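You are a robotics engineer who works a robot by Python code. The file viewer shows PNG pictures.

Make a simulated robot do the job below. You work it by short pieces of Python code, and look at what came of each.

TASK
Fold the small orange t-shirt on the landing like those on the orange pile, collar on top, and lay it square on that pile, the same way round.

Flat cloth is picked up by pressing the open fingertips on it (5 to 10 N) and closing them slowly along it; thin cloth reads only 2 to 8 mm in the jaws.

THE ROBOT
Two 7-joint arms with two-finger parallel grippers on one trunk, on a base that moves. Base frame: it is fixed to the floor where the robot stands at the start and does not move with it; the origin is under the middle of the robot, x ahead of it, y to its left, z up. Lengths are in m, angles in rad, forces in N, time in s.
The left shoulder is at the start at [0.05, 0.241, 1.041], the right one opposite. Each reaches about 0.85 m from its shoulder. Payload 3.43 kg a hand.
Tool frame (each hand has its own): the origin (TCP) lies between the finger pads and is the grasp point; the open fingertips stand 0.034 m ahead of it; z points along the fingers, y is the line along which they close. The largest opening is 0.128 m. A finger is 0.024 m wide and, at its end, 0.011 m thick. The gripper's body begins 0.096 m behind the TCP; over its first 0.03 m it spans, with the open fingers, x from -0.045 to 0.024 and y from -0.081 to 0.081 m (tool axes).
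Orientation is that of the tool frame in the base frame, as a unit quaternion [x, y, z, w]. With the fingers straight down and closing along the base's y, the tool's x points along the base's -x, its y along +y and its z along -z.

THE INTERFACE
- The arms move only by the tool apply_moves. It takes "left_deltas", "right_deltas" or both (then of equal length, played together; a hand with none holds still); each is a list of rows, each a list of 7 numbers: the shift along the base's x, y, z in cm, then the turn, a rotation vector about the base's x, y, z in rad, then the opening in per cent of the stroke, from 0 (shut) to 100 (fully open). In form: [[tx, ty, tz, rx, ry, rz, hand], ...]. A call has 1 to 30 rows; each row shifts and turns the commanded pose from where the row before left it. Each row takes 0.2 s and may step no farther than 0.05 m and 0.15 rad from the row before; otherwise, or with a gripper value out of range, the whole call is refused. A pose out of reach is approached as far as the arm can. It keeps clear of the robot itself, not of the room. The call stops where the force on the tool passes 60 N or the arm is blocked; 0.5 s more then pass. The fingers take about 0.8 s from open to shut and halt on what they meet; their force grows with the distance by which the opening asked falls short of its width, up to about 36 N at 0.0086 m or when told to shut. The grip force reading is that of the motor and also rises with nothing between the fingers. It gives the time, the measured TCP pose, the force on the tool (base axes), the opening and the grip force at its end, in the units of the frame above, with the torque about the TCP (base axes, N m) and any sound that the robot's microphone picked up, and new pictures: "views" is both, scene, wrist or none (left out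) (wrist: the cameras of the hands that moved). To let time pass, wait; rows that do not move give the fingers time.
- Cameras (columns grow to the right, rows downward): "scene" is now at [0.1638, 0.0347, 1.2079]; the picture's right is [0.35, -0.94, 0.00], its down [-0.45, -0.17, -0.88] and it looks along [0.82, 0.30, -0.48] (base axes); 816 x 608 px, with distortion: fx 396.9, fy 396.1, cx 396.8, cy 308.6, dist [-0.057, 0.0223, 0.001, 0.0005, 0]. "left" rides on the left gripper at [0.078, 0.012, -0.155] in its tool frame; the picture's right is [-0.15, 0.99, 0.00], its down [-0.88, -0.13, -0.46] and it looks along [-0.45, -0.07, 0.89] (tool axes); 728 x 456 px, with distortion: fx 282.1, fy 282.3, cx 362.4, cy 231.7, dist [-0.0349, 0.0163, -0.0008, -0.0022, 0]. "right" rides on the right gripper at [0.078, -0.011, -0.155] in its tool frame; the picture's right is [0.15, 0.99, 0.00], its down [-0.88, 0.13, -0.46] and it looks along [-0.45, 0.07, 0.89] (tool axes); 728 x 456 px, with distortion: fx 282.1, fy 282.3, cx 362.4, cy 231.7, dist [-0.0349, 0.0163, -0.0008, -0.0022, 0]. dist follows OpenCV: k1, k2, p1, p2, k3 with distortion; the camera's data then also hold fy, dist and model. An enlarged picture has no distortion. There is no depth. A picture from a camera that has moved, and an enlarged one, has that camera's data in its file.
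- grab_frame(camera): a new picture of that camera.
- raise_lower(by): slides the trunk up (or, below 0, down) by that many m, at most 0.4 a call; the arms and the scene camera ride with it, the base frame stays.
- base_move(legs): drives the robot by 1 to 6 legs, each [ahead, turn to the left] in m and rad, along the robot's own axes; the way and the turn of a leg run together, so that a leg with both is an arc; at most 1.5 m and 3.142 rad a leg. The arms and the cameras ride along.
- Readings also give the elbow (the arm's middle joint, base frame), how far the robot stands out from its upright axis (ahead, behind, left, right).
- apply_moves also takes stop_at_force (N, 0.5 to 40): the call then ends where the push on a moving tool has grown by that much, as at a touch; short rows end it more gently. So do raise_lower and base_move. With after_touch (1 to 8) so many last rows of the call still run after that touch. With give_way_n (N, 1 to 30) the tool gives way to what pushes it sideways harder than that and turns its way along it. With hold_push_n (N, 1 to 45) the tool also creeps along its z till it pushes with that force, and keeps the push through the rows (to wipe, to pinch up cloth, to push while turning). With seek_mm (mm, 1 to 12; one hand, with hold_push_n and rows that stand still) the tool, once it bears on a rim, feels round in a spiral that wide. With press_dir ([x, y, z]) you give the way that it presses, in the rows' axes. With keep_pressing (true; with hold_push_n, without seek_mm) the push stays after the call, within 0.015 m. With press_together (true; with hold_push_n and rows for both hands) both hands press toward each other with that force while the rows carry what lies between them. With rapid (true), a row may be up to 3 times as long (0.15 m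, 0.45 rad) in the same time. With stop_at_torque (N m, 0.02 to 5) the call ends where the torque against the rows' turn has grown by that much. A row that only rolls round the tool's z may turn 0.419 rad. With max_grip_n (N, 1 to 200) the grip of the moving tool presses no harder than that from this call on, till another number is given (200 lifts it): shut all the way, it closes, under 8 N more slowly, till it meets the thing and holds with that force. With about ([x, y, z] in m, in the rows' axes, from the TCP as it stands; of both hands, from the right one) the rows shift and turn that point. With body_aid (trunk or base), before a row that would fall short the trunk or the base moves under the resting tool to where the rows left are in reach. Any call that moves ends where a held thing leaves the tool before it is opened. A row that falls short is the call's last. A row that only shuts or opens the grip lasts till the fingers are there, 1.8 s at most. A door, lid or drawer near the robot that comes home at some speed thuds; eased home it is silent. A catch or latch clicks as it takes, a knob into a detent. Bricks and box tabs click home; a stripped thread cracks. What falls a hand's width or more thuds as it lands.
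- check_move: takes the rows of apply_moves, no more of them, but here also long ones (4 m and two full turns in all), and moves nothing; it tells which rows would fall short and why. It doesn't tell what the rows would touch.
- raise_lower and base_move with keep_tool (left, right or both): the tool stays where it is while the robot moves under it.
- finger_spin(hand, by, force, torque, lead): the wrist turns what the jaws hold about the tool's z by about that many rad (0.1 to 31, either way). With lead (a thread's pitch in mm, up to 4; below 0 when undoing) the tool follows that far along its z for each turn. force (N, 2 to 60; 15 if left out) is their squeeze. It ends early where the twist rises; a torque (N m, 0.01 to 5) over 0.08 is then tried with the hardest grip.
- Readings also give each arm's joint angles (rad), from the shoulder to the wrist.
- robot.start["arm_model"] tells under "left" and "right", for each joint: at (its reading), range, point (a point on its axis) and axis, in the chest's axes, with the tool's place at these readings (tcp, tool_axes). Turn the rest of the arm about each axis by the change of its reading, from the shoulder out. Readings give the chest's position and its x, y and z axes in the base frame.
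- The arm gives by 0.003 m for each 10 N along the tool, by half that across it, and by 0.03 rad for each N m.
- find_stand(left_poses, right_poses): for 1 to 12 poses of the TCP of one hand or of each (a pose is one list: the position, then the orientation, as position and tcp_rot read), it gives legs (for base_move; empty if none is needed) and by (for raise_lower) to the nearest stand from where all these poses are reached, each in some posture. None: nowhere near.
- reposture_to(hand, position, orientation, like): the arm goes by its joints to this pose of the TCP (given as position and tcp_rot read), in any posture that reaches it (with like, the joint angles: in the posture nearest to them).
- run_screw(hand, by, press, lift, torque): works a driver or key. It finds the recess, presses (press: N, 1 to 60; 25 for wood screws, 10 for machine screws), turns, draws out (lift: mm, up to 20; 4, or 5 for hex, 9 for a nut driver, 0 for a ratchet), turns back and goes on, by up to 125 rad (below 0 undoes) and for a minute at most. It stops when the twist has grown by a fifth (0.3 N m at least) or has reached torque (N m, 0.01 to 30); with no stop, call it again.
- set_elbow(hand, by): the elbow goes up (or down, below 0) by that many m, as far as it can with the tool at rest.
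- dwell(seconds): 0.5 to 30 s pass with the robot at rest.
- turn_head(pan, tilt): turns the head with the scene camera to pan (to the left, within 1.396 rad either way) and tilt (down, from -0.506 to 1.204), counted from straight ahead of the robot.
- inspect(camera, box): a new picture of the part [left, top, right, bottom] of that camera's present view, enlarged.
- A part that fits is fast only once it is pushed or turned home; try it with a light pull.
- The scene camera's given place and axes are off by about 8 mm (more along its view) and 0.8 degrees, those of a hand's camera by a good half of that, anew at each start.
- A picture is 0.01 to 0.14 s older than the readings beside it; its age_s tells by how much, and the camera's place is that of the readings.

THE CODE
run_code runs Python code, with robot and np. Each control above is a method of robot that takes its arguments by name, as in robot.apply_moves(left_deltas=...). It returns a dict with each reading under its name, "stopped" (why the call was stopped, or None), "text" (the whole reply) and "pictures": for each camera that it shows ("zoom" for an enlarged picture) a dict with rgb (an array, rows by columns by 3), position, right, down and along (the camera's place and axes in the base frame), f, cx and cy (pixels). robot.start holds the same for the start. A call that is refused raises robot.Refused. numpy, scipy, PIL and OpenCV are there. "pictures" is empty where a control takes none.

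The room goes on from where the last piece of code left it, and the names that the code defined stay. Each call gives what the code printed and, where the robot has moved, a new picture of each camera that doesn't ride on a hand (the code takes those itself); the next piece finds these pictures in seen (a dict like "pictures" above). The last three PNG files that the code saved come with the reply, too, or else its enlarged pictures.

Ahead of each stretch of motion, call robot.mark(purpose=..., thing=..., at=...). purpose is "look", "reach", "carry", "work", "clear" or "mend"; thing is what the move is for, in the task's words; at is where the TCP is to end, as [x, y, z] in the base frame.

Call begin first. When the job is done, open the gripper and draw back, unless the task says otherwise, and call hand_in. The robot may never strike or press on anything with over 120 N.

Request:
begin()

```text
The code runs in /workdir/runs/start0.
time_s: 0.0
left_position: [0.3345, 0.2869, 1.0839]
left_tcp_rot: [-0.001, 1.0, 0.0, 0.0]
left_wrist_force: [0.0, 0.0, 0.0]
left_wrist_torque: [0.0, 0.0, 0.0]
left_opening: 0.1279
left_grip_force: 0.2
left_joint angles: [-0.168, 2.3, 0.731, 1.841, -0.733, 1.749, -2.447]
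left_elbow: [0.101, 0.463, 1.252]
right_position: [0.305, -0.0012, 1.0616]
right_tcp_rot: [0.0, 1.0, 0.001, 0.0]
right_wrist_force: [0.0, 0.0, 0.0]
right_wrist_torque: [0.0, 0.0, 0.0]
right_opening: 0.1279
right_grip_force: 0.0
right_joint angles: [2.3, 0.243, -1.503, 1.693, -0.833, 1.7, -1.616]
right_elbow: [0.277, -0.296, 1.245]
trunk travel left (down, up): [-0.212, 0.189]
robot x, y, heading: [0.0063, 0.0042, -0.007]
stands out: [0.38, 0.28, 0.54, 0.35]
chest position: [-0.0, -0.0001, 1.0408]
chest axes: [[1.0, 0.0, 0.0], [0.0, 1.0, 0.0], [0.0, 0.0, 1.0]]
head pan, tilt: [0.354, 0.504]
at 0 s; pictures: scene
```

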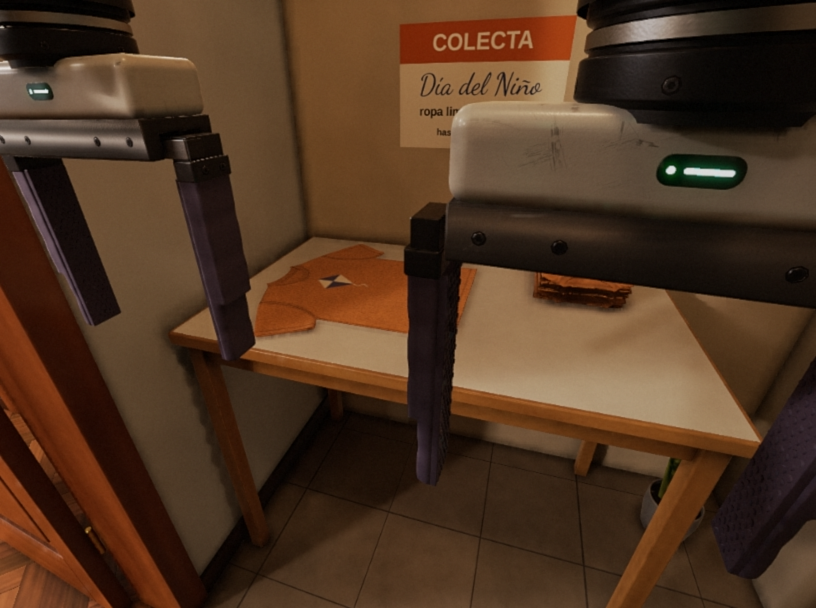

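```python
import pickle, json
from PIL import Image
print(robot.start.keys())
print(robot.start['text'])
def save(p,name):
    Image.fromarray(np.asarray(p['rgb']).astype('uint8')).save(name)
def info(p):
    return {k:(np.round(v,4).tolist() if not isinstance(v,(str,dict)) and v is not None else v) for k,v in p.items() if k!='rgb'}
P={}
for c in ['scene','left','right']:
    r=robot.grab_frame(camera=c)
    P[c]=r['pictures'][c]
    print(c,info(P[c]))
    save(P[c],c+'0.png')
print(robot.start['arm_model'])
```

```text
dict_keys(['stopped', 'text', 'time_s', 'left_position', 'left_tcp_rot', 'left_wrist_force', 'left_wrist_torque', 'left_opening', 'left_grip_force', 'left_joint angles', 'left_elbow', 'right_position', 'right_tcp_rot', 'right_wrist_force', 'right_wrist_torque', 'right_opening', 'right_grip_force', 'right_joint angles', 'right_elbow', 'trunk travel left (down, up)', 'robot x, y, heading', 'stands out', 'chest position', 'chest axes', 'head pan, tilt', 'pictures', 'arm_model'])
time_s: 0.0
left_position: [0.3345, 0.2869, 1.0839]
left_tcp_rot: [-0.001, 1.0, 0.0, 0.0]
left_wrist_force: [0.0, 0.0, 0.0]
left_wrist_torque: [0.0, 0.0, 0.0]
left_opening: 0.1279
left_grip_force: 0.2
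left_joint angles: [-0.168, 2.3, 0.731, 1.841, -0.733, 1.749, -2.447]
left_elbow: [0.101, 0.463, 1.252]
right_position: [0.305, -0.0012, 1.0616]
right_tcp_rot: [0.0, 1.0, 0.001, 0.0]
right_wrist_force: [0.0, 0.0, 0.0]
right_wrist_torque: [0.0, 0.0, 0.0]
right_opening: 0.1279
right_grip_force: 0.0
right_joint angles: [2.3, 0.243, -1.503, 1.693, -0.833, 1.7, -1.616]
right_elbow: [0.277, -0.296, 1.245]
trunk travel left (down, up): [-0.212, 0.189]
robot x, y, heading: [0.0063, 0.0042, -0.007]
stands out: [0.38, 0.28, 0.54, 0.35]
chest position: [-0.0, -0.0001, 1.0408]
chest axes: [[1.0, 0.0, 0.0], [0.0, 1.0, 0.0], [0.0, 0.0, 1.0]]
head pan, tilt: [0.354, 0.504]
scene {'position': [0.1638, 0.0347, 1.2079], 'right': [0.3467, -0.938, 0.0], 'down': [-0.4532, -0.1675, -0.8756], 'along': [0.8213, 0.3035, -0.4831], 'f': 396.9, 'cx': 396.8, 'cy': 308.6, 'fy': 396.1, 'dist': [-0.057, 0.0223, 0.001, 0.0005, 0.0], 'model': 'radial', 'age_s': 0.014}
left {'position': [0.2566, 0.2988, 1.2386], 'right': [0.1453, 0.9894, -0.0002], 'down': [0.8803, -0.1291, 0.4565], 'along': [0.4516, -0.0665, -0.8898], 'f': 282.1, 'cx': 362.4, 'cy': 231.7, 'fy': 282.3, 'dist': [-0.0349, 0.0163, -0.0008, -0.0022, 0.0], 'model': 'radial', 'age_s': 0.037}
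right {'position': [0.2284, -0.0128, 1.2173], 'right': [-0.1466, 0.9892, 0.0013], 'down': [0.8806, 0.1298, 0.4558], 'along': [0.4507, 0.068, -0.89], 'f': 282.1, 'cx': 362.4, 'cy': 231.7, 'fy': 282.3, 'dist': [-0.0349, 0.0163, -0.0008, -0.0022, 0.0], 'model': 'radial', 'age_s': 0.032}
{'left': {'at': [-0.16703, 2.29982, 0.73147, 1.8415, -0.73304, 1.74969, -2.44765], 'range': [[-1.15192, 2.96706], [-0.40143, 2.56563], [-2.56563, 2.56563], [0.03491, 2.51327], [-2.86234, 2.86234], [-2.00713, 2.00713], [-3.00197, 3.00197]], 'point': [[0.05, 0.1767, 0.0], [0.05, 0.2411, 0.0], [0.0603, 0.3105, 0.0611], [0.1007, 0.4635, 0.211], [0.1799, 0.4152, 0.2427], [0.3344, 0.287, 0.2791], [0.3344, 0.287, 0.2241]], 'axis': [[0.0, -1.0, 0.0], [0.9861, 0.0, -0.1663], [-0.1108, -0.7458, -0.6568], [0.5664, 0.4957, -0.6584], [-0.7573, 0.6282, -0.1785], [0.6384, 0.7697, 0.0], [-0.0005, 0.0003, 1.0]], 'slides': [False, False, False, False, False, False, False], 'tcp': [0.3345, 0.2869, 0.0431], 'tool_axes': [[-1.0, -0.0015, -0.0005], [-0.0015, 1.0, -0.0003], [0.0005, -0.0003, -1.0]]}, 'right': {'at': [2.29965, 0.24278, -1.5029, 1.69349, -0.83217, 1.69978, -1.6153], 'range': [[-1.15192, 2.96706], [-0.40143, 2.56563], [-2.56563, 2.56563], [0.03491, 2.51327], [-2.86234, 2.86234], [-2.00713, 2.00713], [-3.00197, 3.00197]], 'point': [[0.05, -0.1768, 0.0], [0.05, -0.2412, 0.0], [0.1173, -0.2635, 0.0601], [0.2772, -0.2963, 0.2046], [0.2961, -0.2036, 0.2304], [0.3051, -0.0015, 0.2569], [0.3051, -0.0015, 0.2019]], 'axis': [[0.0, -1.0, 0.0], [0.6659, 0.0, -0.746], [0.7241, -0.2404, 0.6464], [-0.6766, -0.0659, 0.7334], [0.0441, 0.9906, 0.1297], [-0.999, 0.0444, 0.0004], [-0.0004, 0.0012, -1.0]], 'slides': [False, False, False, False, False, False, False], 'tcp': [0.305, -0.0012, 0.0209], 'tool_axes': [[-1.0,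 -0.0002, 0.0004], [-0.0002, 1.0, 0.0012], [-0.0004, 0.0012, -1.0]]}}
at 0 s; pictures: scene0.png, left0.png, right0.png
```

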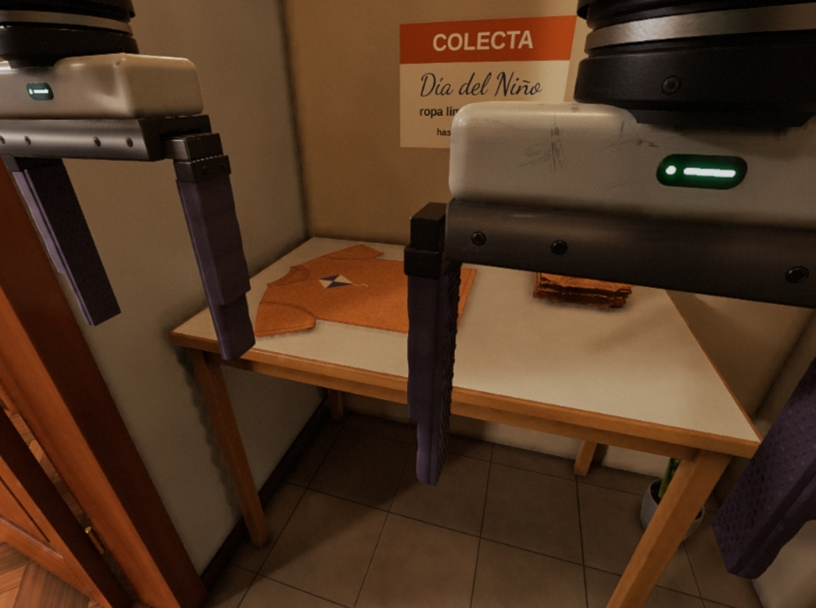

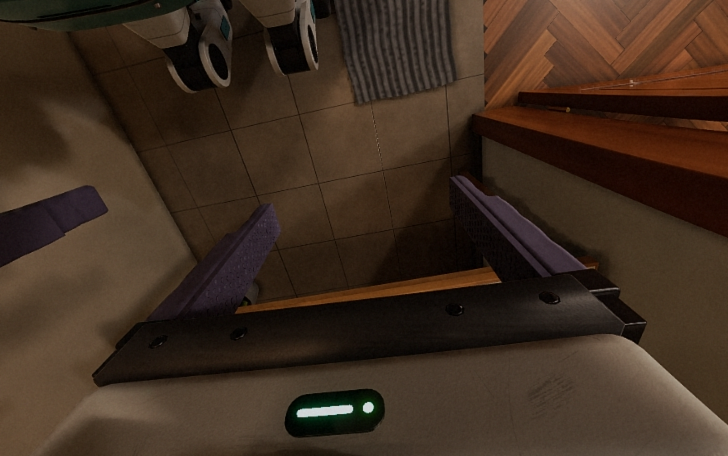

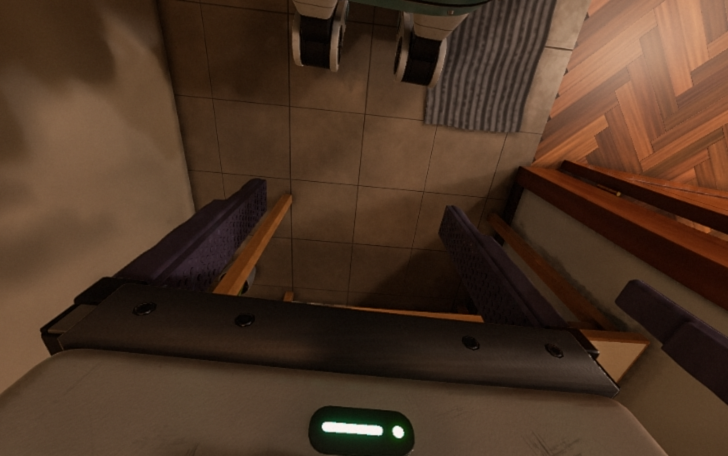

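```python
import cv2
def ray(p,u,v):
    K=np.array([[p['f'],0,p['cx']],[0,p.get('fy',p['f']),p['cy']],[0,0,1.]])
    d=np.array(p.get('dist',[0,0,0,0,0]) if p.get('dist') is not None else [0]*5,float)
    xy=cv2.undistortPoints(np.array([[[u,v]]],float),K,d)[0,0]
    r=xy[0]*np.array(p['right'])+xy[1]*np.array(p['down'])+np.array(p['along'])
    return np.array(p['position'],float),r
def hit(p,u,v,z):
    o,r=ray(p,u,v); return o+r*(z-o[2])/r[2]
def proj(p,X):
    X=np.atleast_2d(np.array(X,float))-np.array(p['position'])
    c=np.stack([X@np.array(p['right']),X@np.array(p['down']),X@np.array(p['along'])],1)
    K=np.array([[p['f'],0,p['cx']],[0,p.get('fy',p['f']),p['cy']],[0,0,1.]])
    d=np.array(p.get('dist',[0,0,0,0,0]) if p.get('dist') is not None else [0]*5,float)
    return cv2.projectPoints(c,np.zeros(3),np.zeros(3),K,d)[0][:,0]
s=P['scene']
print('leg FL floor',hit(s,258,545,0),'BR',hit(s,582,476,0),'BL',hit(s,336,420,0))
for z in [0.7,0.75,0.8]:
    print(z,[np.round(hit(s,*q,z),3) for q in [(171,333),(761,441),(312,237),(665,288)]])
a=robot.inspect(camera='scene',box=[230,220,490,360]); save(a['pictures']['zoom'],'z1.png')
a=robot.inspect(camera='scene',box=[510,240,660,330]); save(a['pictures']['zoom'],'z2.png')
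```

```text
leg FL floor [0.66368066 0.67252694 0.        ] BR [ 1.27534541 -0.26625418  0.        ] BL [1.22164115 0.69713888 0.        ]
0.7 [array([0.723, 0.825, 0.7  ]), array([ 0.807, -0.382,  0.7  ]), array([1.464, 0.874, 0.7  ]), array([ 1.427, -0.356,  0.7  ])]
0.75 [array([0.668, 0.747, 0.75 ]), array([ 0.744, -0.341,  0.75 ]), array([1.336, 0.791, 0.75 ]), array([ 1.303, -0.317,  0.75 ])]
0.8 [array([0.613, 0.669, 0.8  ]), array([ 0.68, -0.3 ,  0.8 ]), array([1.208, 0.709, 0.8  ]), array([ 1.179, -0.279,  0.8  ])]
at 0 s; pictures: z1.png, z2.png
```

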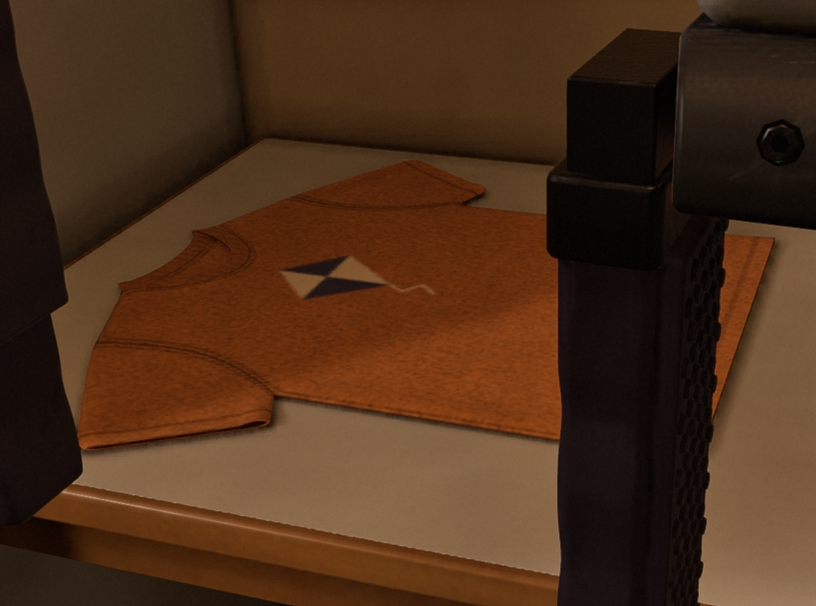

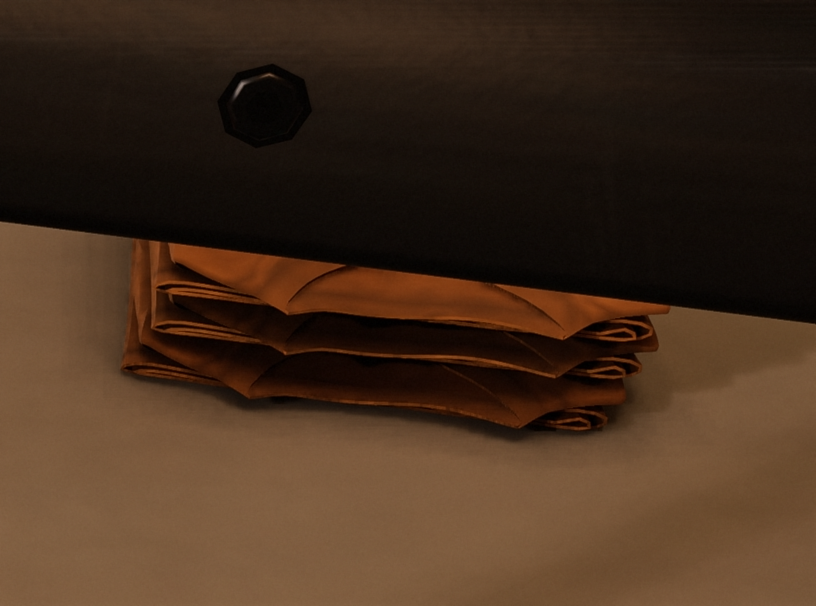

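```python
def zp(u,v,box=[230,220,490,360]):
    return u,v
a=robot.inspect(camera='scene',box=[230,220,490,360]); z1=a['pictures']['zoom']; print(info(z1), z1['rgb'].shape)
a=robot.inspect(camera='scene',box=[510,240,660,330]); z2=a['pictures']['zoom']
for n,q in dict(slv_near_top=(80,447),slv_near_bot=(272,424),pit_near=(275,395),neck_near=(120,285),neck_far=(195,231),slv_far_top=(413,160),slv_far_bot=(487,188),pit_far=(462,205),hem_far=(775,238),hem_nearish=(712,425),side=(558,440)).items():
    print(n,np.round(hit(z1,*q,0.785),3))
for q in [(122,372),(605,430),(250,398),(520,428)]:
    print(np.round(hit(z2,*q,0.787),3))
for box,n in [([150,300,300,570],'a'),([560,400,816,608],'b')]:
    save(robot.inspect(camera='scene',box=box)['pictures']['zoom'],n+'.png')
```

```text
{'position': [0.1638, 0.0347, 1.2079], 'right': [0.3467, -0.938, 0.0], 'down': [-0.4532, -0.1675, -0.8756], 'along': [0.8213, 0.3035, -0.4831], 'f': 1232.8, 'cx': 524.9, 'cy': 361.8, 'age_s': 0.014} (606, 816, 3)
slv_near_top [0.681 0.525 0.785]
slv_near_bot [0.747 0.426 0.785]
pit_near [0.78  0.443 0.785]
neck_near [0.89  0.649 0.785]
neck_far [1.005 0.655 0.785]
slv_far_top [1.239 0.553 0.785]
slv_far_bot [1.192 0.453 0.785]
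pit_far [1.144 0.459 0.785]
hem_far [1.167 0.174 0.785]
hem_nearish [0.845 0.157 0.785]
side [0.793 0.245 0.785]
[1.039 0.021 0.787]
[ 1.054 -0.172  0.787]
[ 1.033 -0.033  0.787]
[ 1.044 -0.139  0.787]
at 0 s; pictures: a.png, b.png
```

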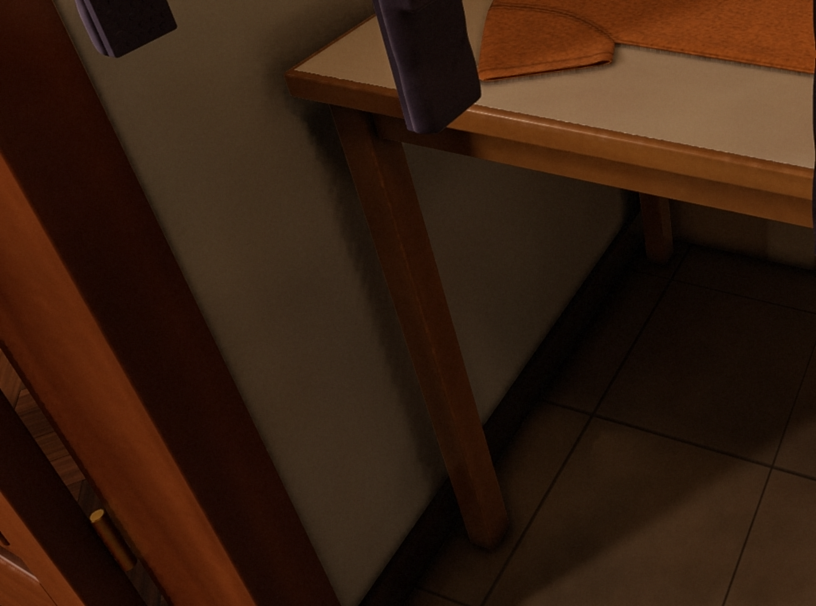

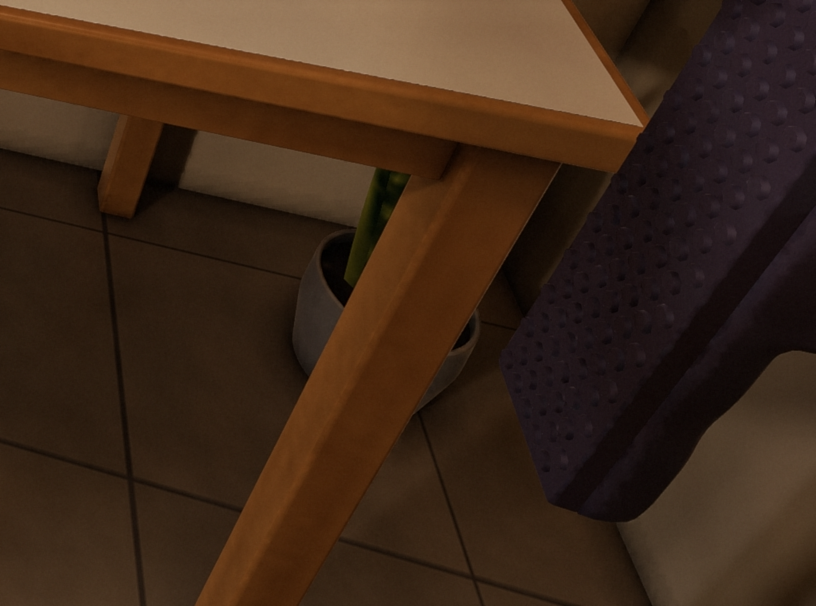

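```python
L=P['left'];R=P['right']
print('wheel fronts',hit(R,320,70,0.05),hit(R,420,85,0.05),hit(L,200,92,0.05),hit(L,295,74,0.05))
print('right wall',hit(R,160,10,0),hit(R,190,200,0), hit(L,70,40,0),hit(L,195,262,0))
print('left wall/door',hit(R,515,215,0),hit(R,530,170,0),hit(R,590,10,0),hit(L,483,130,0),hit(L,483,10,0))
print('rug',hit(R,425,122,0),hit(R,520,132,0))
print('wall base scene',hit(s,205,585,0),hit(s,325,415,0),hit(s,480,435,0),hit(s,660,485,0))
for box,n in [([260,245,360,305],'a')]:
    save(robot.inspect(camera='scene',box=box)['pictures']['zoom'],n+'.png')
save(robot.inspect(camera='left',box=[0,0,360,220])['pictures']['zoom'],'b.png')
save(robot.inspect(camera='right',box=[220,0,560,210])['pictures']['zoom'],'c.png')
```

```text
wheel fronts [ 0.1921664  -0.17085678  0.05      ] [0.18557882 0.19873562 0.05      ] [ 0.17886193 -0.31448106  0.05      ] [0.17454083 0.05893329 0.05      ]
right wall [ 0.08894167 -0.7436001   0.        ] [ 0.79874283 -0.73027734  0.        ] [-0.0547362  -0.74183507  0.        ] [ 0.93522591 -0.69142529  0.        ]
left wall/door [0.65066555 0.78710218 0.        ] [0.43414881 0.76938519 0.        ] [-0.13586207  0.74595502  0.        ] [0.48428933 0.77826595 0.        ] [0.07050145 0.76217802 0.        ]
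rug [0.31217222 0.25926712 0.        ] [0.28884301 0.66178213 0.        ]
wall base scene [0.51461697 0.74145018 0.        ] [1.23130208 0.75481444 0.        ] [1.34721895 0.11644968 0.        ] [ 1.32687868 -0.52848532  0.        ]
at 0 s; pictures: a.png, b.png, c.png
```

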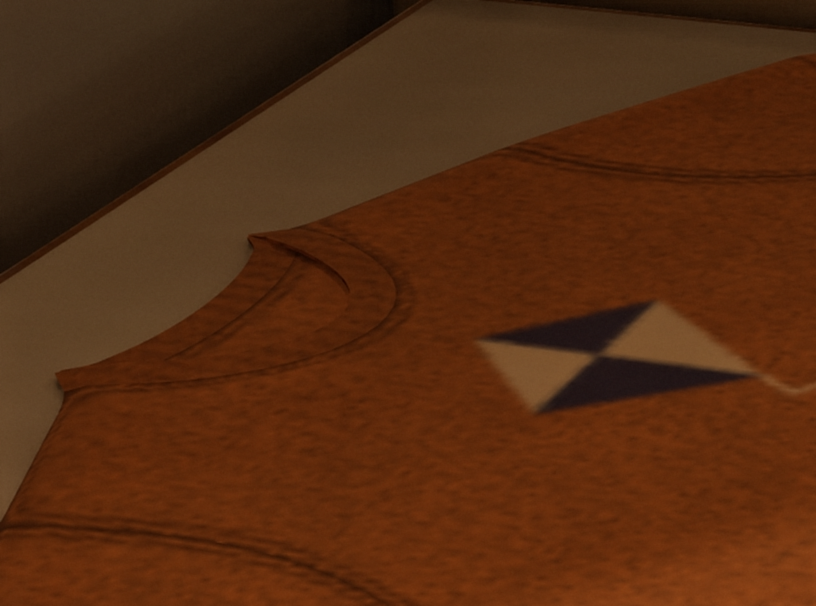

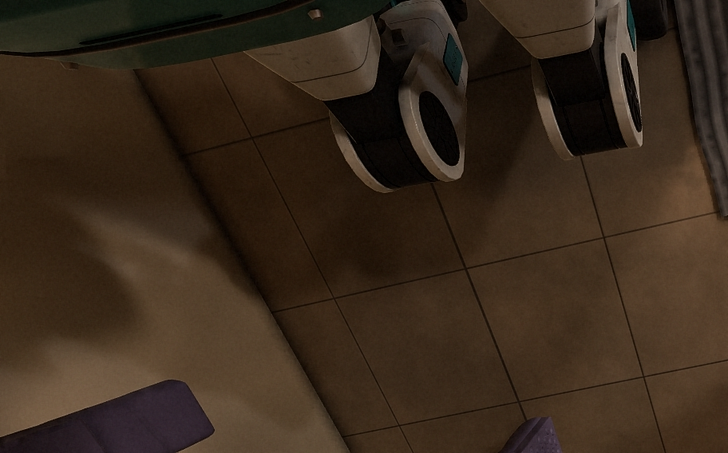

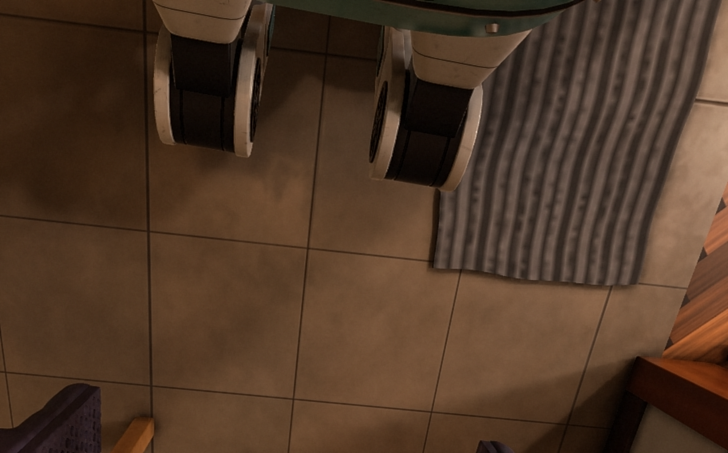

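```python
from scipy.spatial.transform import Rotation as Rot
def brief(r):
    for k in ['stopped','time_s','left_position','left_tcp_rot','left_wrist_force','left_opening','left_elbow','right_position','right_tcp_rot','right_wrist_force','right_opening','right_elbow','robot x, y, heading','stands out','chest position']:
        if k in r: print(k,r[k],end=' | ')
    print()
rowsR=[[0,-3.2,-0.6,0,0,0,100]]*10
print(robot.check_move(right_deltas=rowsR)['text'])
robot.mark(purpose='look',thing='the orange pile',at=[0.305,-0.32,1.0])
r=robot.raise_lower(by=0.17,keep_tool='both'); brief(r)
print(robot.check_move(right_deltas=rowsR)['text'])
```

```text
every row is in reach
stopped None | time_s 3.1 | left_position [0.3343, 0.2869, 1.0832] | left_tcp_rot [-0.001, 1.0, 0.0, 0.0] | left_wrist_force [-0.6, -0.7, 0.3] | left_opening 0.1279 | left_elbow [0.125, 0.496, 1.373] | right_position [0.305, -0.0011, 1.061] | right_tcp_rot [0.0, 1.0, 0.001, 0.0] | right_wrist_force [-0.5, 1.8, -0.3] | right_opening 0.1279 | right_elbow [0.319, -0.296, 1.357] | robot x, y, heading [0.0063, 0.0042, -0.007] | stands out [0.38, 0.28, 0.57, 0.35] | chest position [0.0001, 0.0, 1.2109] | 
every row is in reach
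at 3 s; pictures: scene
```

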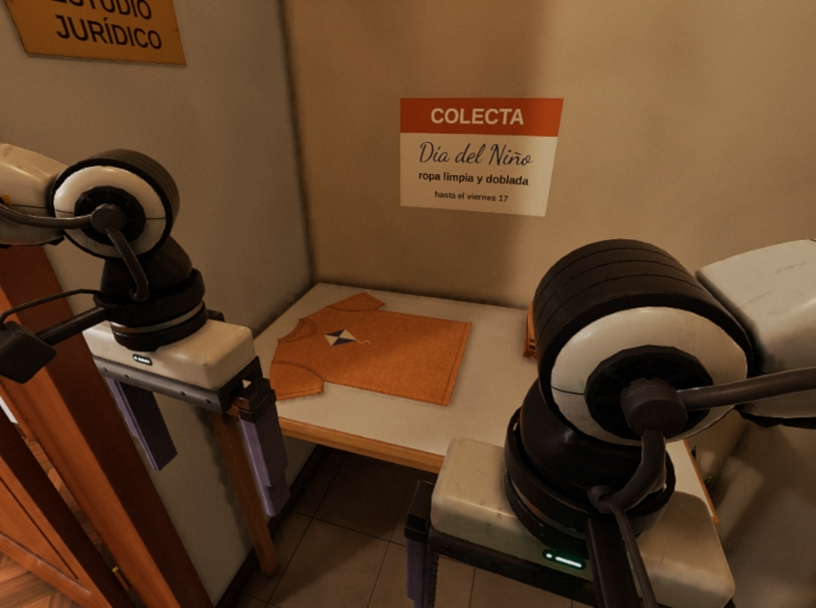

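```python
s1=seen['scene']
rowsR=[[0,-3.2,-0.9,0,0,0,100]]*9
r=robot.apply_moves(right_deltas=rowsR,views='scene'); brief(r)
s2=r['pictures']['scene']
def zoom(box,name,cam='scene',gain=1.0):
    z=robot.inspect(camera=cam,box=box)['pictures']['zoom']
    im=np.clip(255*(np.asarray(z['rgb'])/255.*gain)**0.85,0,255).astype('uint8')
    Image.fromarray(im).save(name); return z
zpile=zoom([510,285,650,390],'a.png',gain=1.4)
zsh=zoom([255,265,495,440],'b.png',gain=1.3)
```

```text
stopped stopped in row 9 (right hand): the arm was blocked; the commanded pose is now the measured one | time_s 5.5 | left_position [0.3343, 0.2874, 1.0838] | left_tcp_rot [-0.001, 1.0, -0.001, 0.0] | left_wrist_force [-1.4, -0.2, 0.4] | left_opening 0.1279 | left_elbow [0.125, 0.496, 1.373] | right_position [0.3048, -0.2661, 0.987] | right_tcp_rot [-0.003, 1.0, 0.003, -0.001] | right_wrist_force [-0.6, 1.4, 0.4] | right_opening 0.1279 | right_elbow [0.159, -0.529, 1.255] | robot x, y, heading [0.0063, 0.0042, -0.007] | stands out [0.38, 0.28, 0.57, 0.59] | chest position [-0.0001, 0.0005, 1.2115] |
at 6 s; pictures: scene, a.png, b.png
```

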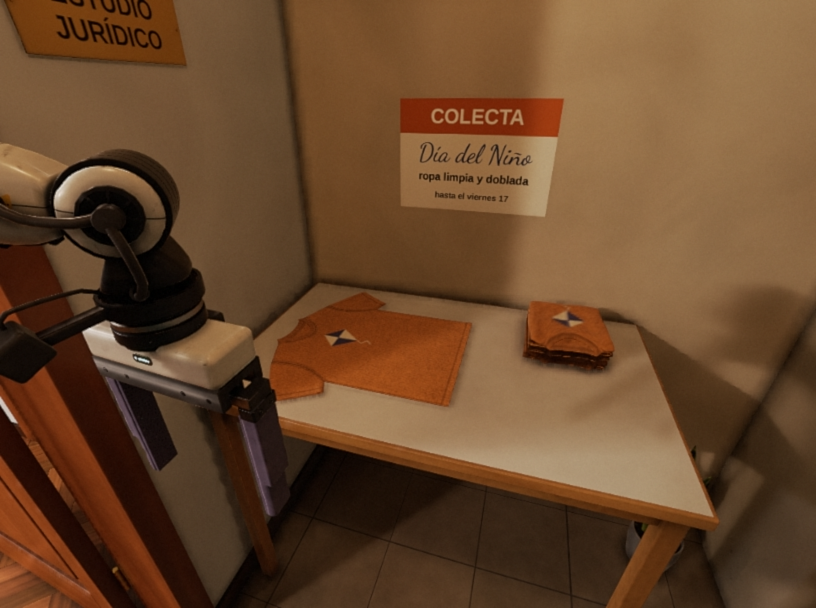

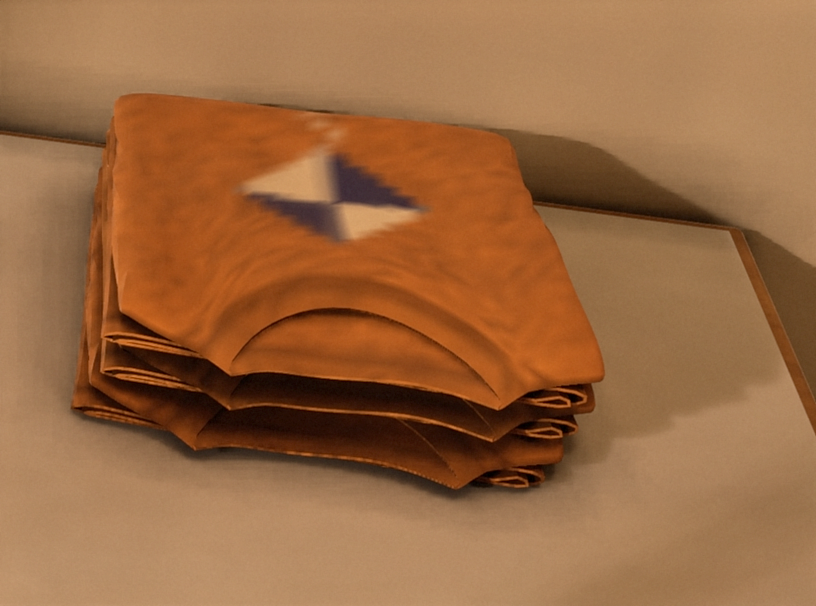

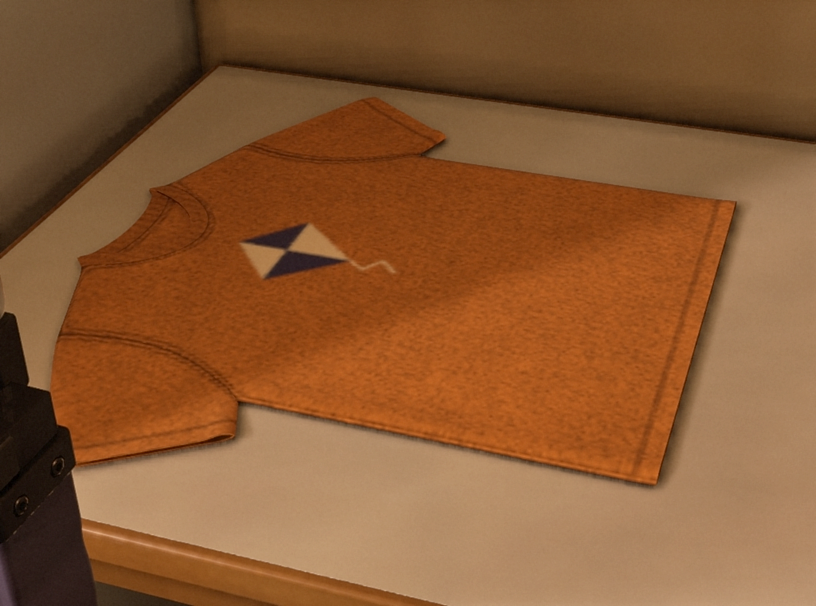

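```python
print(r['text'])
print('right wall',hit(s2,706,555,0),hit(s2,738,605,0))
def tri(obs):
    A=np.zeros((3,3));b=np.zeros(3)
    for p,u,v in obs:
        o,d=ray(p,u,v); d=d/np.linalg.norm(d); M=np.eye(3)-np.outer(d,d); A+=M;b+=M@o
    X=np.linalg.solve(A,b); return X,[np.round(proj(p,X)[0]-[u,v],1) for p,u,v in obs]
for a_,b_ in [((775,238),(737,202)),((195,231),(151,189)),((120,285),(79,259)),((272,424),(236,437)),((487,188),(446,138)),((386,284),(349,261)),((265,139),(220,66))]:
    print(tri([(z1,*a_),(zsh,*b_)]))
print(tri([(s,761,441),(s2,718,520)]))
for c in ['right']:
    p=robot.grab_frame(camera=c)['pictures'][c]; save(p,'a.png'); print(info(p)); R2=p
```

```text
time_s: 5.5
left_position: [0.3343, 0.2874, 1.0838]
left_tcp_rot: [-0.001, 1.0, -0.001, 0.0]
left_wrist_force: [-1.4, -0.2, 0.4]
left_wrist_torque: [-0.23, -0.26, -0.1]
left_opening: 0.1279
left_grip_force: 0.0
left_joint angles: [-0.335, 2.145, 0.539, 2.218, -1.052, 1.358, -2.299]
left_elbow: [0.125, 0.496, 1.373]
right_position: [0.3048, -0.2661, 0.987]
right_tcp_rot: [-0.003, 1.0, 0.003, -0.001]
right_wrist_force: [-0.6, 1.4, 0.4]
right_wrist_torque: [-0.18, -0.23, 0.01]
right_opening: 0.1279
right_grip_force: 0.1
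right_joint angles: [2.026, 1.241, -2.018, 2.407, -1.482, 1.452, -2.021]
right_elbow: [0.159, -0.529, 1.255]
right joints allow a turn about the tool's z of: [4.887, -0.873]
the right forearm leant on something, up to 26 N
trunk travel left (down, up): [-0.383, 0.018]
robot x, y, heading: [0.0063, 0.0042, -0.007]
stands out: [0.38, 0.28, 0.57, 0.59]
chest position: [-0.0001, 0.0005, 1.2115]
chest axes: [[1.0, -0.0002, 0.0001], [0.0002, 1.0, -0.0006], [-0.0001, 0.0006, 1.0]]
head pan, tilt: [0.354, 0.504]
stops so far: 1
stopped in row 9 (right hand): the arm was blocked; the commanded pose is now the measured one
right wall [ 1.23132774 -0.703566    0.        ] [ 1.09019648 -0.75008729  0.        ]
(array([1.16443464, 0.17243606, 0.78604214]), [array([1.4, 0. ]), array([-1.3, -0.2])])
(array([1.02013712, 0.66549559, 0.77770025]), [array([ 0.3, -0.1]), array([-0.2,  0. ])])
(array([0.90278802, 0.65888002, 0.77760016]), [array([ 0.7, -0.2]), array([-0.5,  0.1])])
(array([0.75326309, 0.4291906 , 0.78076193]), [array([ 0.8, -0.1]), array([-0.7,  0.1])])
(array([1.1748999 , 0.44557851, 0.79217992]), [array([ 0.7, -0.1]), array([-0.6, -0. ])])
(array([0.96464536, 0.44713072, 0.78585394]), [array([ 2.5, -0.3]), array([-2.4,  0.2])])
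(array([1.2708717 , 0.7422248 , 0.77491739]), [array([ 1.1, -0.2]), array([-1. ,  0.1])])
(array([ 0.69048609, -0.31101955,  0.79063722]), [array([3.4, 1.5]), array([-2.8, -1.7])])
{'position': [0.2284, -0.2789, 1.1426], 'right': [-0.1537, 0.9881, 0.0049], 'down': [0.8799, 0.1346, 0.4556], 'along': [0.4496, 0.0743, -0.8902], 'f': 282.1, 'cx': 362.4, 'cy': 231.7, 'fy': 282.3, 'dist': [-0.0349, 0.0163, -0.0008, -0.0022, 0.0], 'model': 'radial', 'age_s': 0.017}
at 6 s; pictures: a.png
```

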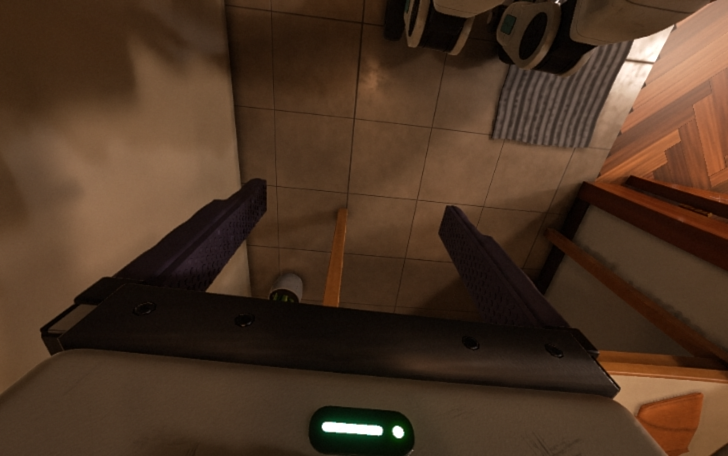

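```python
print(hit(R2,227,10,0),hit(R2,247,270,0))
robot.mark(purpose='look',thing='what the right forearm touched',at=[0.305,-0.266,0.987])
r=robot.turn_head(pan=-1.1,tilt=0.3); brief(r); s3=r['pictures']['scene']; print(info(s3))
```

```text
[ 0.06777627 -0.74514162  0.        ] [ 1.09935773 -0.70963084  0.        ]
stopped None | time_s 7.5 | left_position [0.3342, 0.2872, 1.0839] | left_tcp_rot [-0.001, 1.0, 0.0, 0.0] | left_wrist_force [-1.4, -0.2, 0.4] | left_opening 0.1279 | left_elbow [0.125, 0.496, 1.373] | right_position [0.305, -0.2658, 0.9872] | right_tcp_rot [-0.003, 1.0, 0.002, 0.0] | right_wrist_force [-0.5, 1.4, 0.4] | right_opening 0.1279 | right_elbow [0.16, -0.528, 1.256] | robot x, y, heading [0.0063, 0.0042, -0.007] | stands out [0.38, 0.28, 0.57, 0.59] | chest position [-0.0001, 0.0003, 1.2117] | 
{'position': [0.1167, -0.0917, 1.3994], 'right': [-0.891, -0.454, 0.0], 'down': [-0.1348, 0.2645, -0.9549], 'along': [0.4335, -0.8508, -0.2969], 'f': 396.9, 'cx': 396.8, 'cy': 308.6, 'fy': 396.1, 'dist': [-0.057, 0.0223, 0.001, 0.0005, 0.0], 'model': 'radial', 'age_s': 0.042}
at 7 s; pictures: scene
```

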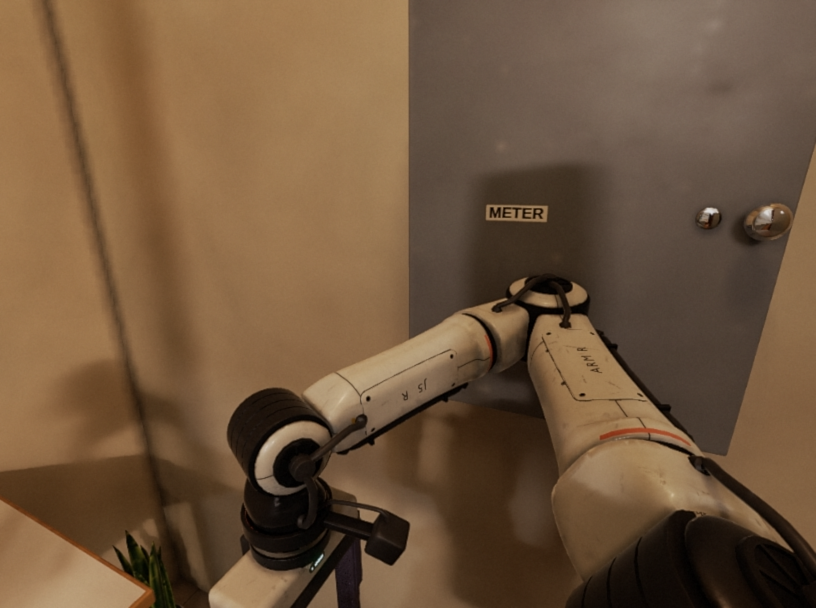

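```python
np.set_printoptions(precision=3,suppress=True)
ZT=0.78
pts=dict(neckN=(79,259),neckF=(151,189),shN=(61,333),shF=(247,146),slvFt=(374,97),slvFb=(446,138),pitF=(421,156),hemF=(737,202),hemN=(657,485),pitN=(238,400),slvNb=(236,437),kite_tip=(349,261),tableBL=(220,66))
S={k:hit(zsh,*v,ZT+0.003) for k,v in pts.items()}
for k in S: print(k,S[k])
print('table',[hit(s2,*q,ZT) for q in [(718,520),(637,324),(320,283),(290,421),(440,457)]])
# pile top triangulation: neck corners, shoulder
for a_,b_ in [((287,312),(231,375)),((565,338),(501,408)),((122,372),(72,408)),((520,428),(459,488)),((250,398),(196,449)),((668,313),(604,378))]:
    print(tri([(z2,*a_),(zpile,*b_)]))
for zt in [0.82,0.83,0.84]:
    print(zt,[hit(zpile,*q,zt) for q in [(117,97),(507,132),(604,378),(121,312)]])
# body
print('knob',tri([(L,156,7),(R,425,12)]))
print('knee L',tri([(L,295,75),(R,392,84)]), 'knee R',tri([(L,207,92),(R,305,68)]))
pl=robot.grab_frame(camera='left')['pictures']['left']; save(pl,'a.png')
zoom([330,0,728,150],'b.png',cam='right',gain=1.6)
Image.fromarray(np.asarray(L['rgb'])[:130,:400]).resize((1200,390)).save('c.png')
```

```text
neckN [0.896 0.653 0.783]
neckF [1.013 0.66  0.783]
shN [0.808 0.606 0.783]
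shF [1.112 0.619 0.783]
slvFt [1.246 0.551 0.783]
slvFb [1.191 0.451 0.783]
pitF [1.151 0.46  0.783]
hemF [1.17  0.172 0.783]
hemN [0.804 0.153 0.783]
pitN [0.785 0.445 0.783]
slvNb [0.751 0.427 0.783]
kite_tip [0.969 0.447 0.783]
tableBL [1.257 0.732 0.783]
table [array([ 0.698, -0.321,  0.78 ]), array([ 1.341, -0.29 ,  0.78 ]), array([1.263, 0.731, 0.78 ]), array([0.651, 0.451, 0.78 ]), array([0.67 , 0.136, 0.78 ])]
(array([ 1.023, -0.04 ,  0.833]), [array([2.7, 0.3]), array([-2.6, -0.7])])
(array([ 1.039, -0.146,  0.832]), [array([2.6, 0.4]), array([-2.5, -0.8])])
(array([1.057, 0.02 , 0.779]), [array([1.8, 0.1]), array([-1.7, -0.4])])
(array([ 1.037, -0.139,  0.79 ]), [array([2.4, 0.4]), array([-2.4, -0.8])])
(array([ 1.029, -0.033,  0.789]), [array([2.3, 0.3]), array([-2.2, -0.6])])
(array([ 1.073, -0.187,  0.835]), [array([2.8, 0.4]), array([-2.8, -0.8])])
0.82 [array([1.295, 0.021, 0.82 ]), array([ 1.325, -0.171,  0.82 ]), array([ 1.098, -0.194,  0.82 ]), array([1.079, 0.005, 0.82 ])]
0.83 [array([1.275, 0.022, 0.83 ]), array([ 1.305, -0.168,  0.83 ]), array([ 1.081, -0.19 ,  0.83 ]), array([1.063, 0.006, 0.83 ])]
0.84 [array([1.255, 0.022, 0.84 ]), array([ 1.284, -0.164,  0.84 ]), array([ 1.065, -0.186,  0.84 ]), array([1.046, 0.007, 0.84 ])]
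knob (array([0.13 , 0.052, 0.792]), [array([1.4, 3.4]), array([ 1. , -3.4])])
knee L (array([0.194, 0.084, 0.183]), [array([0.3, 2.6]), array([ 0.8, -2.5])]) knee R (array([ 0.198, -0.188,  0.254]), [array([0.2, 0.7]), array([ 0.1, -0.8])])
at 7 s; pictures: a.png, b.png, c.png
```

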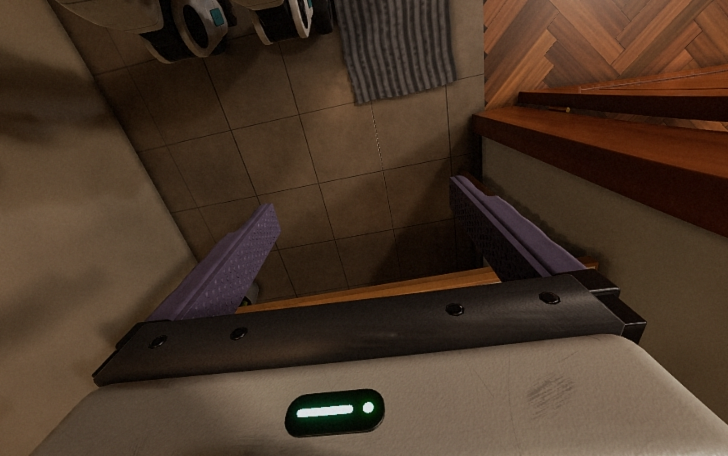

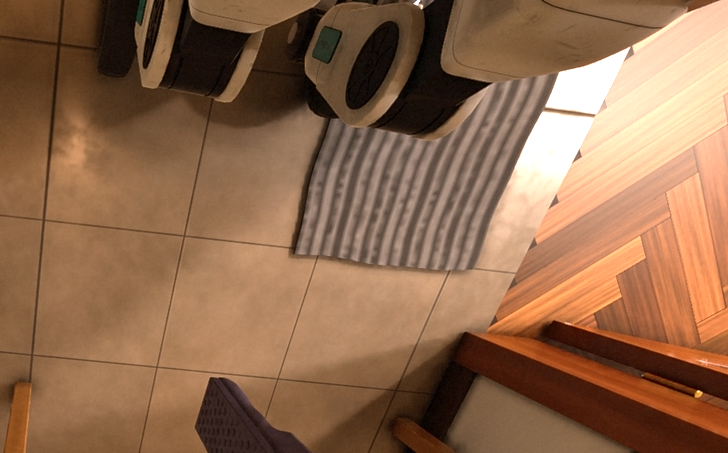

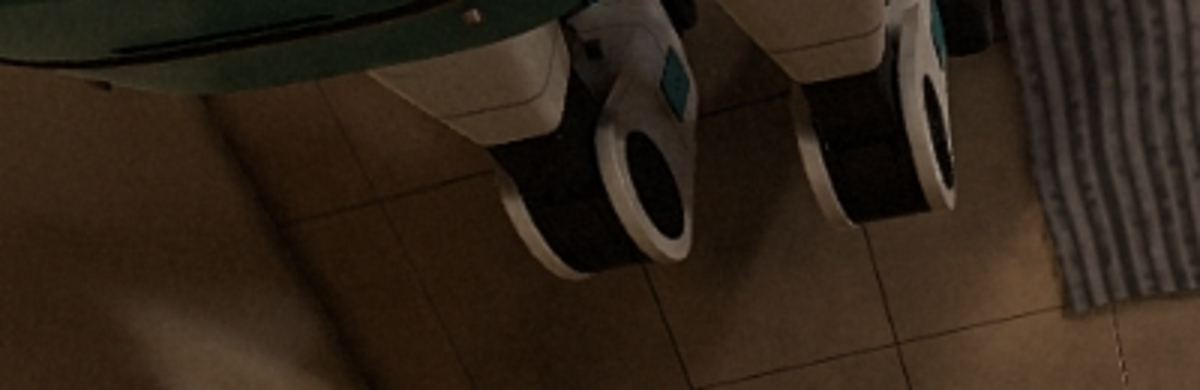

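```python
from scipy.optimize import least_squares
AM=robot.start['arm_model']
def fk(h,q,full=False):
    m=AM[h]; Rm=np.eye(3); t=np.zeros(3); pts=[]
    for i in range(7):
        a=np.array(m['axis'][i]);a/=np.linalg.norm(a);p=np.array(m['point'][i])
        pts.append(Rm@p+t)
        Ri=Rot.from_rotvec(a*(q[i]-m['at'][i])).as_matrix()
        t=Rm@(p-Ri@p)+t; Rm=Rm@Ri
    pos=Rm@np.array(m['tcp'])+t; Rt=Rm@np.array(m['tool_axes']).T
    return (pos,Rt,np.array(pts)) if full else (pos,Rt)
def chest(st):
    x,y,th,z=st; return Rot.from_rotvec([0,0,th]).as_matrix(),np.array([x,y,z])
def ik(h,pos,Rt,st,q0,w=0.02):
    Rc,c=chest(st); p=Rc.T@(np.array(pos)-c); Rr=Rc.T@Rt
    lo,hi=np.array(AM[h]['range']).T
    def f(q):
        a,b=fk(h,q); return np.r_[(a-p)*10,Rot.from_matrix(Rr.T@Rot.from_matrix(b).as_matrix()).as_rotvec()*2,w*(q-q0)]
    o=least_squares(f,np.clip(q0,lo+.06,hi-.06),bounds=(lo+.05,hi-.05))
    a,b,pts=fk(h,o.x,True)
    return o.x,np.linalg.norm(o.fun[:6]),(Rc@pts.T).T+c
def Rtool(yaw,tilt=0,tdir=0):
    # yaw 0: closing along y, camera on -x ; tilt: fingers lean toward direction tdir
    R0=Rot.from_rotvec([0,0,yaw])*Rot.from_quat([0,1,0,0])
    ax=np.array([np.sin(tdir),-np.cos(tdir),0])
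    return (Rot.from_rotvec(ax*tilt)*R0).as_matrix()
print(fk('right',r['right_joint angles']))
def simpath(h,q,p0,R0,p1,R1,st,n=12,rv=None):
    if rv is None: rv=Rot.from_matrix(R1@R0.T).as_rotvec()
    em=0; E=[]
    for k in range(1,n+1):
        q,e,pts=ik(h,np.array(p0)+(np.array(p1)-p0)*k/n,Rot.from_rotvec(rv*k/n).as_matrix()@R0,st,q); em=max(em,e);E.append(pts[3])
    return q,em,np.array(E)
st=(0.48,0.02,0.07,1.21); Rc,c=chest(st)
for h,g in [('left',[0.865,0.615,0.815]),('right',[0.89,0.18,0.815])]:
    q=np.array(r[h+'_joint angles']); a,b=fk(h,q); p0=Rc@a+c; R0=Rc@b
    for yaw in [np.pi/2,-np.pi/2]:
        q1,e,E=simpath(h,q,p0,R0,g,Rtool(yaw+0.05),st)
        print(h,yaw,q1,round(e,3),E[-1],E[:,1].max(),E[:,1].min())
```

```text
(array([ 0.305, -0.266, -0.225]), array([[-1.   , -0.009,  0.   ],
       [-0.009,  1.   ,  0.005],
       [-0.   ,  0.005, -1.   ]]))
left 1.5707963267948966 [-1.102  2.242  0.005  1.293 -0.611  0.653 -1.933] 0.082 [0.677 0.519 1.279] 0.5572127979439785 0.5189197236628709
left -1.5707963267948966 [-1.102  2.516 -0.395  1.392 -2.812 -0.511 -2.592] 0.623 [0.728 0.467 1.305] 0.5703974401068997 0.46048565731629565
right 1.5707963267948966 [ 1.591 -0.279 -2.152  1.326 -1.571  0.971 -2.952] 0.4 [ 0.833 -0.095  1.205] -0.09540292542706803 -0.4712820838186073
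right -1.5707963267948966 [ 1.405 -0.274 -1.934  1.047 -1.553  1.217 -0.203] 0.0 [ 0.827 -0.095  1.155] -0.09517824028416853 -0.4712388622980101
at 7 s; pictures: none, as the robot has not moved
```

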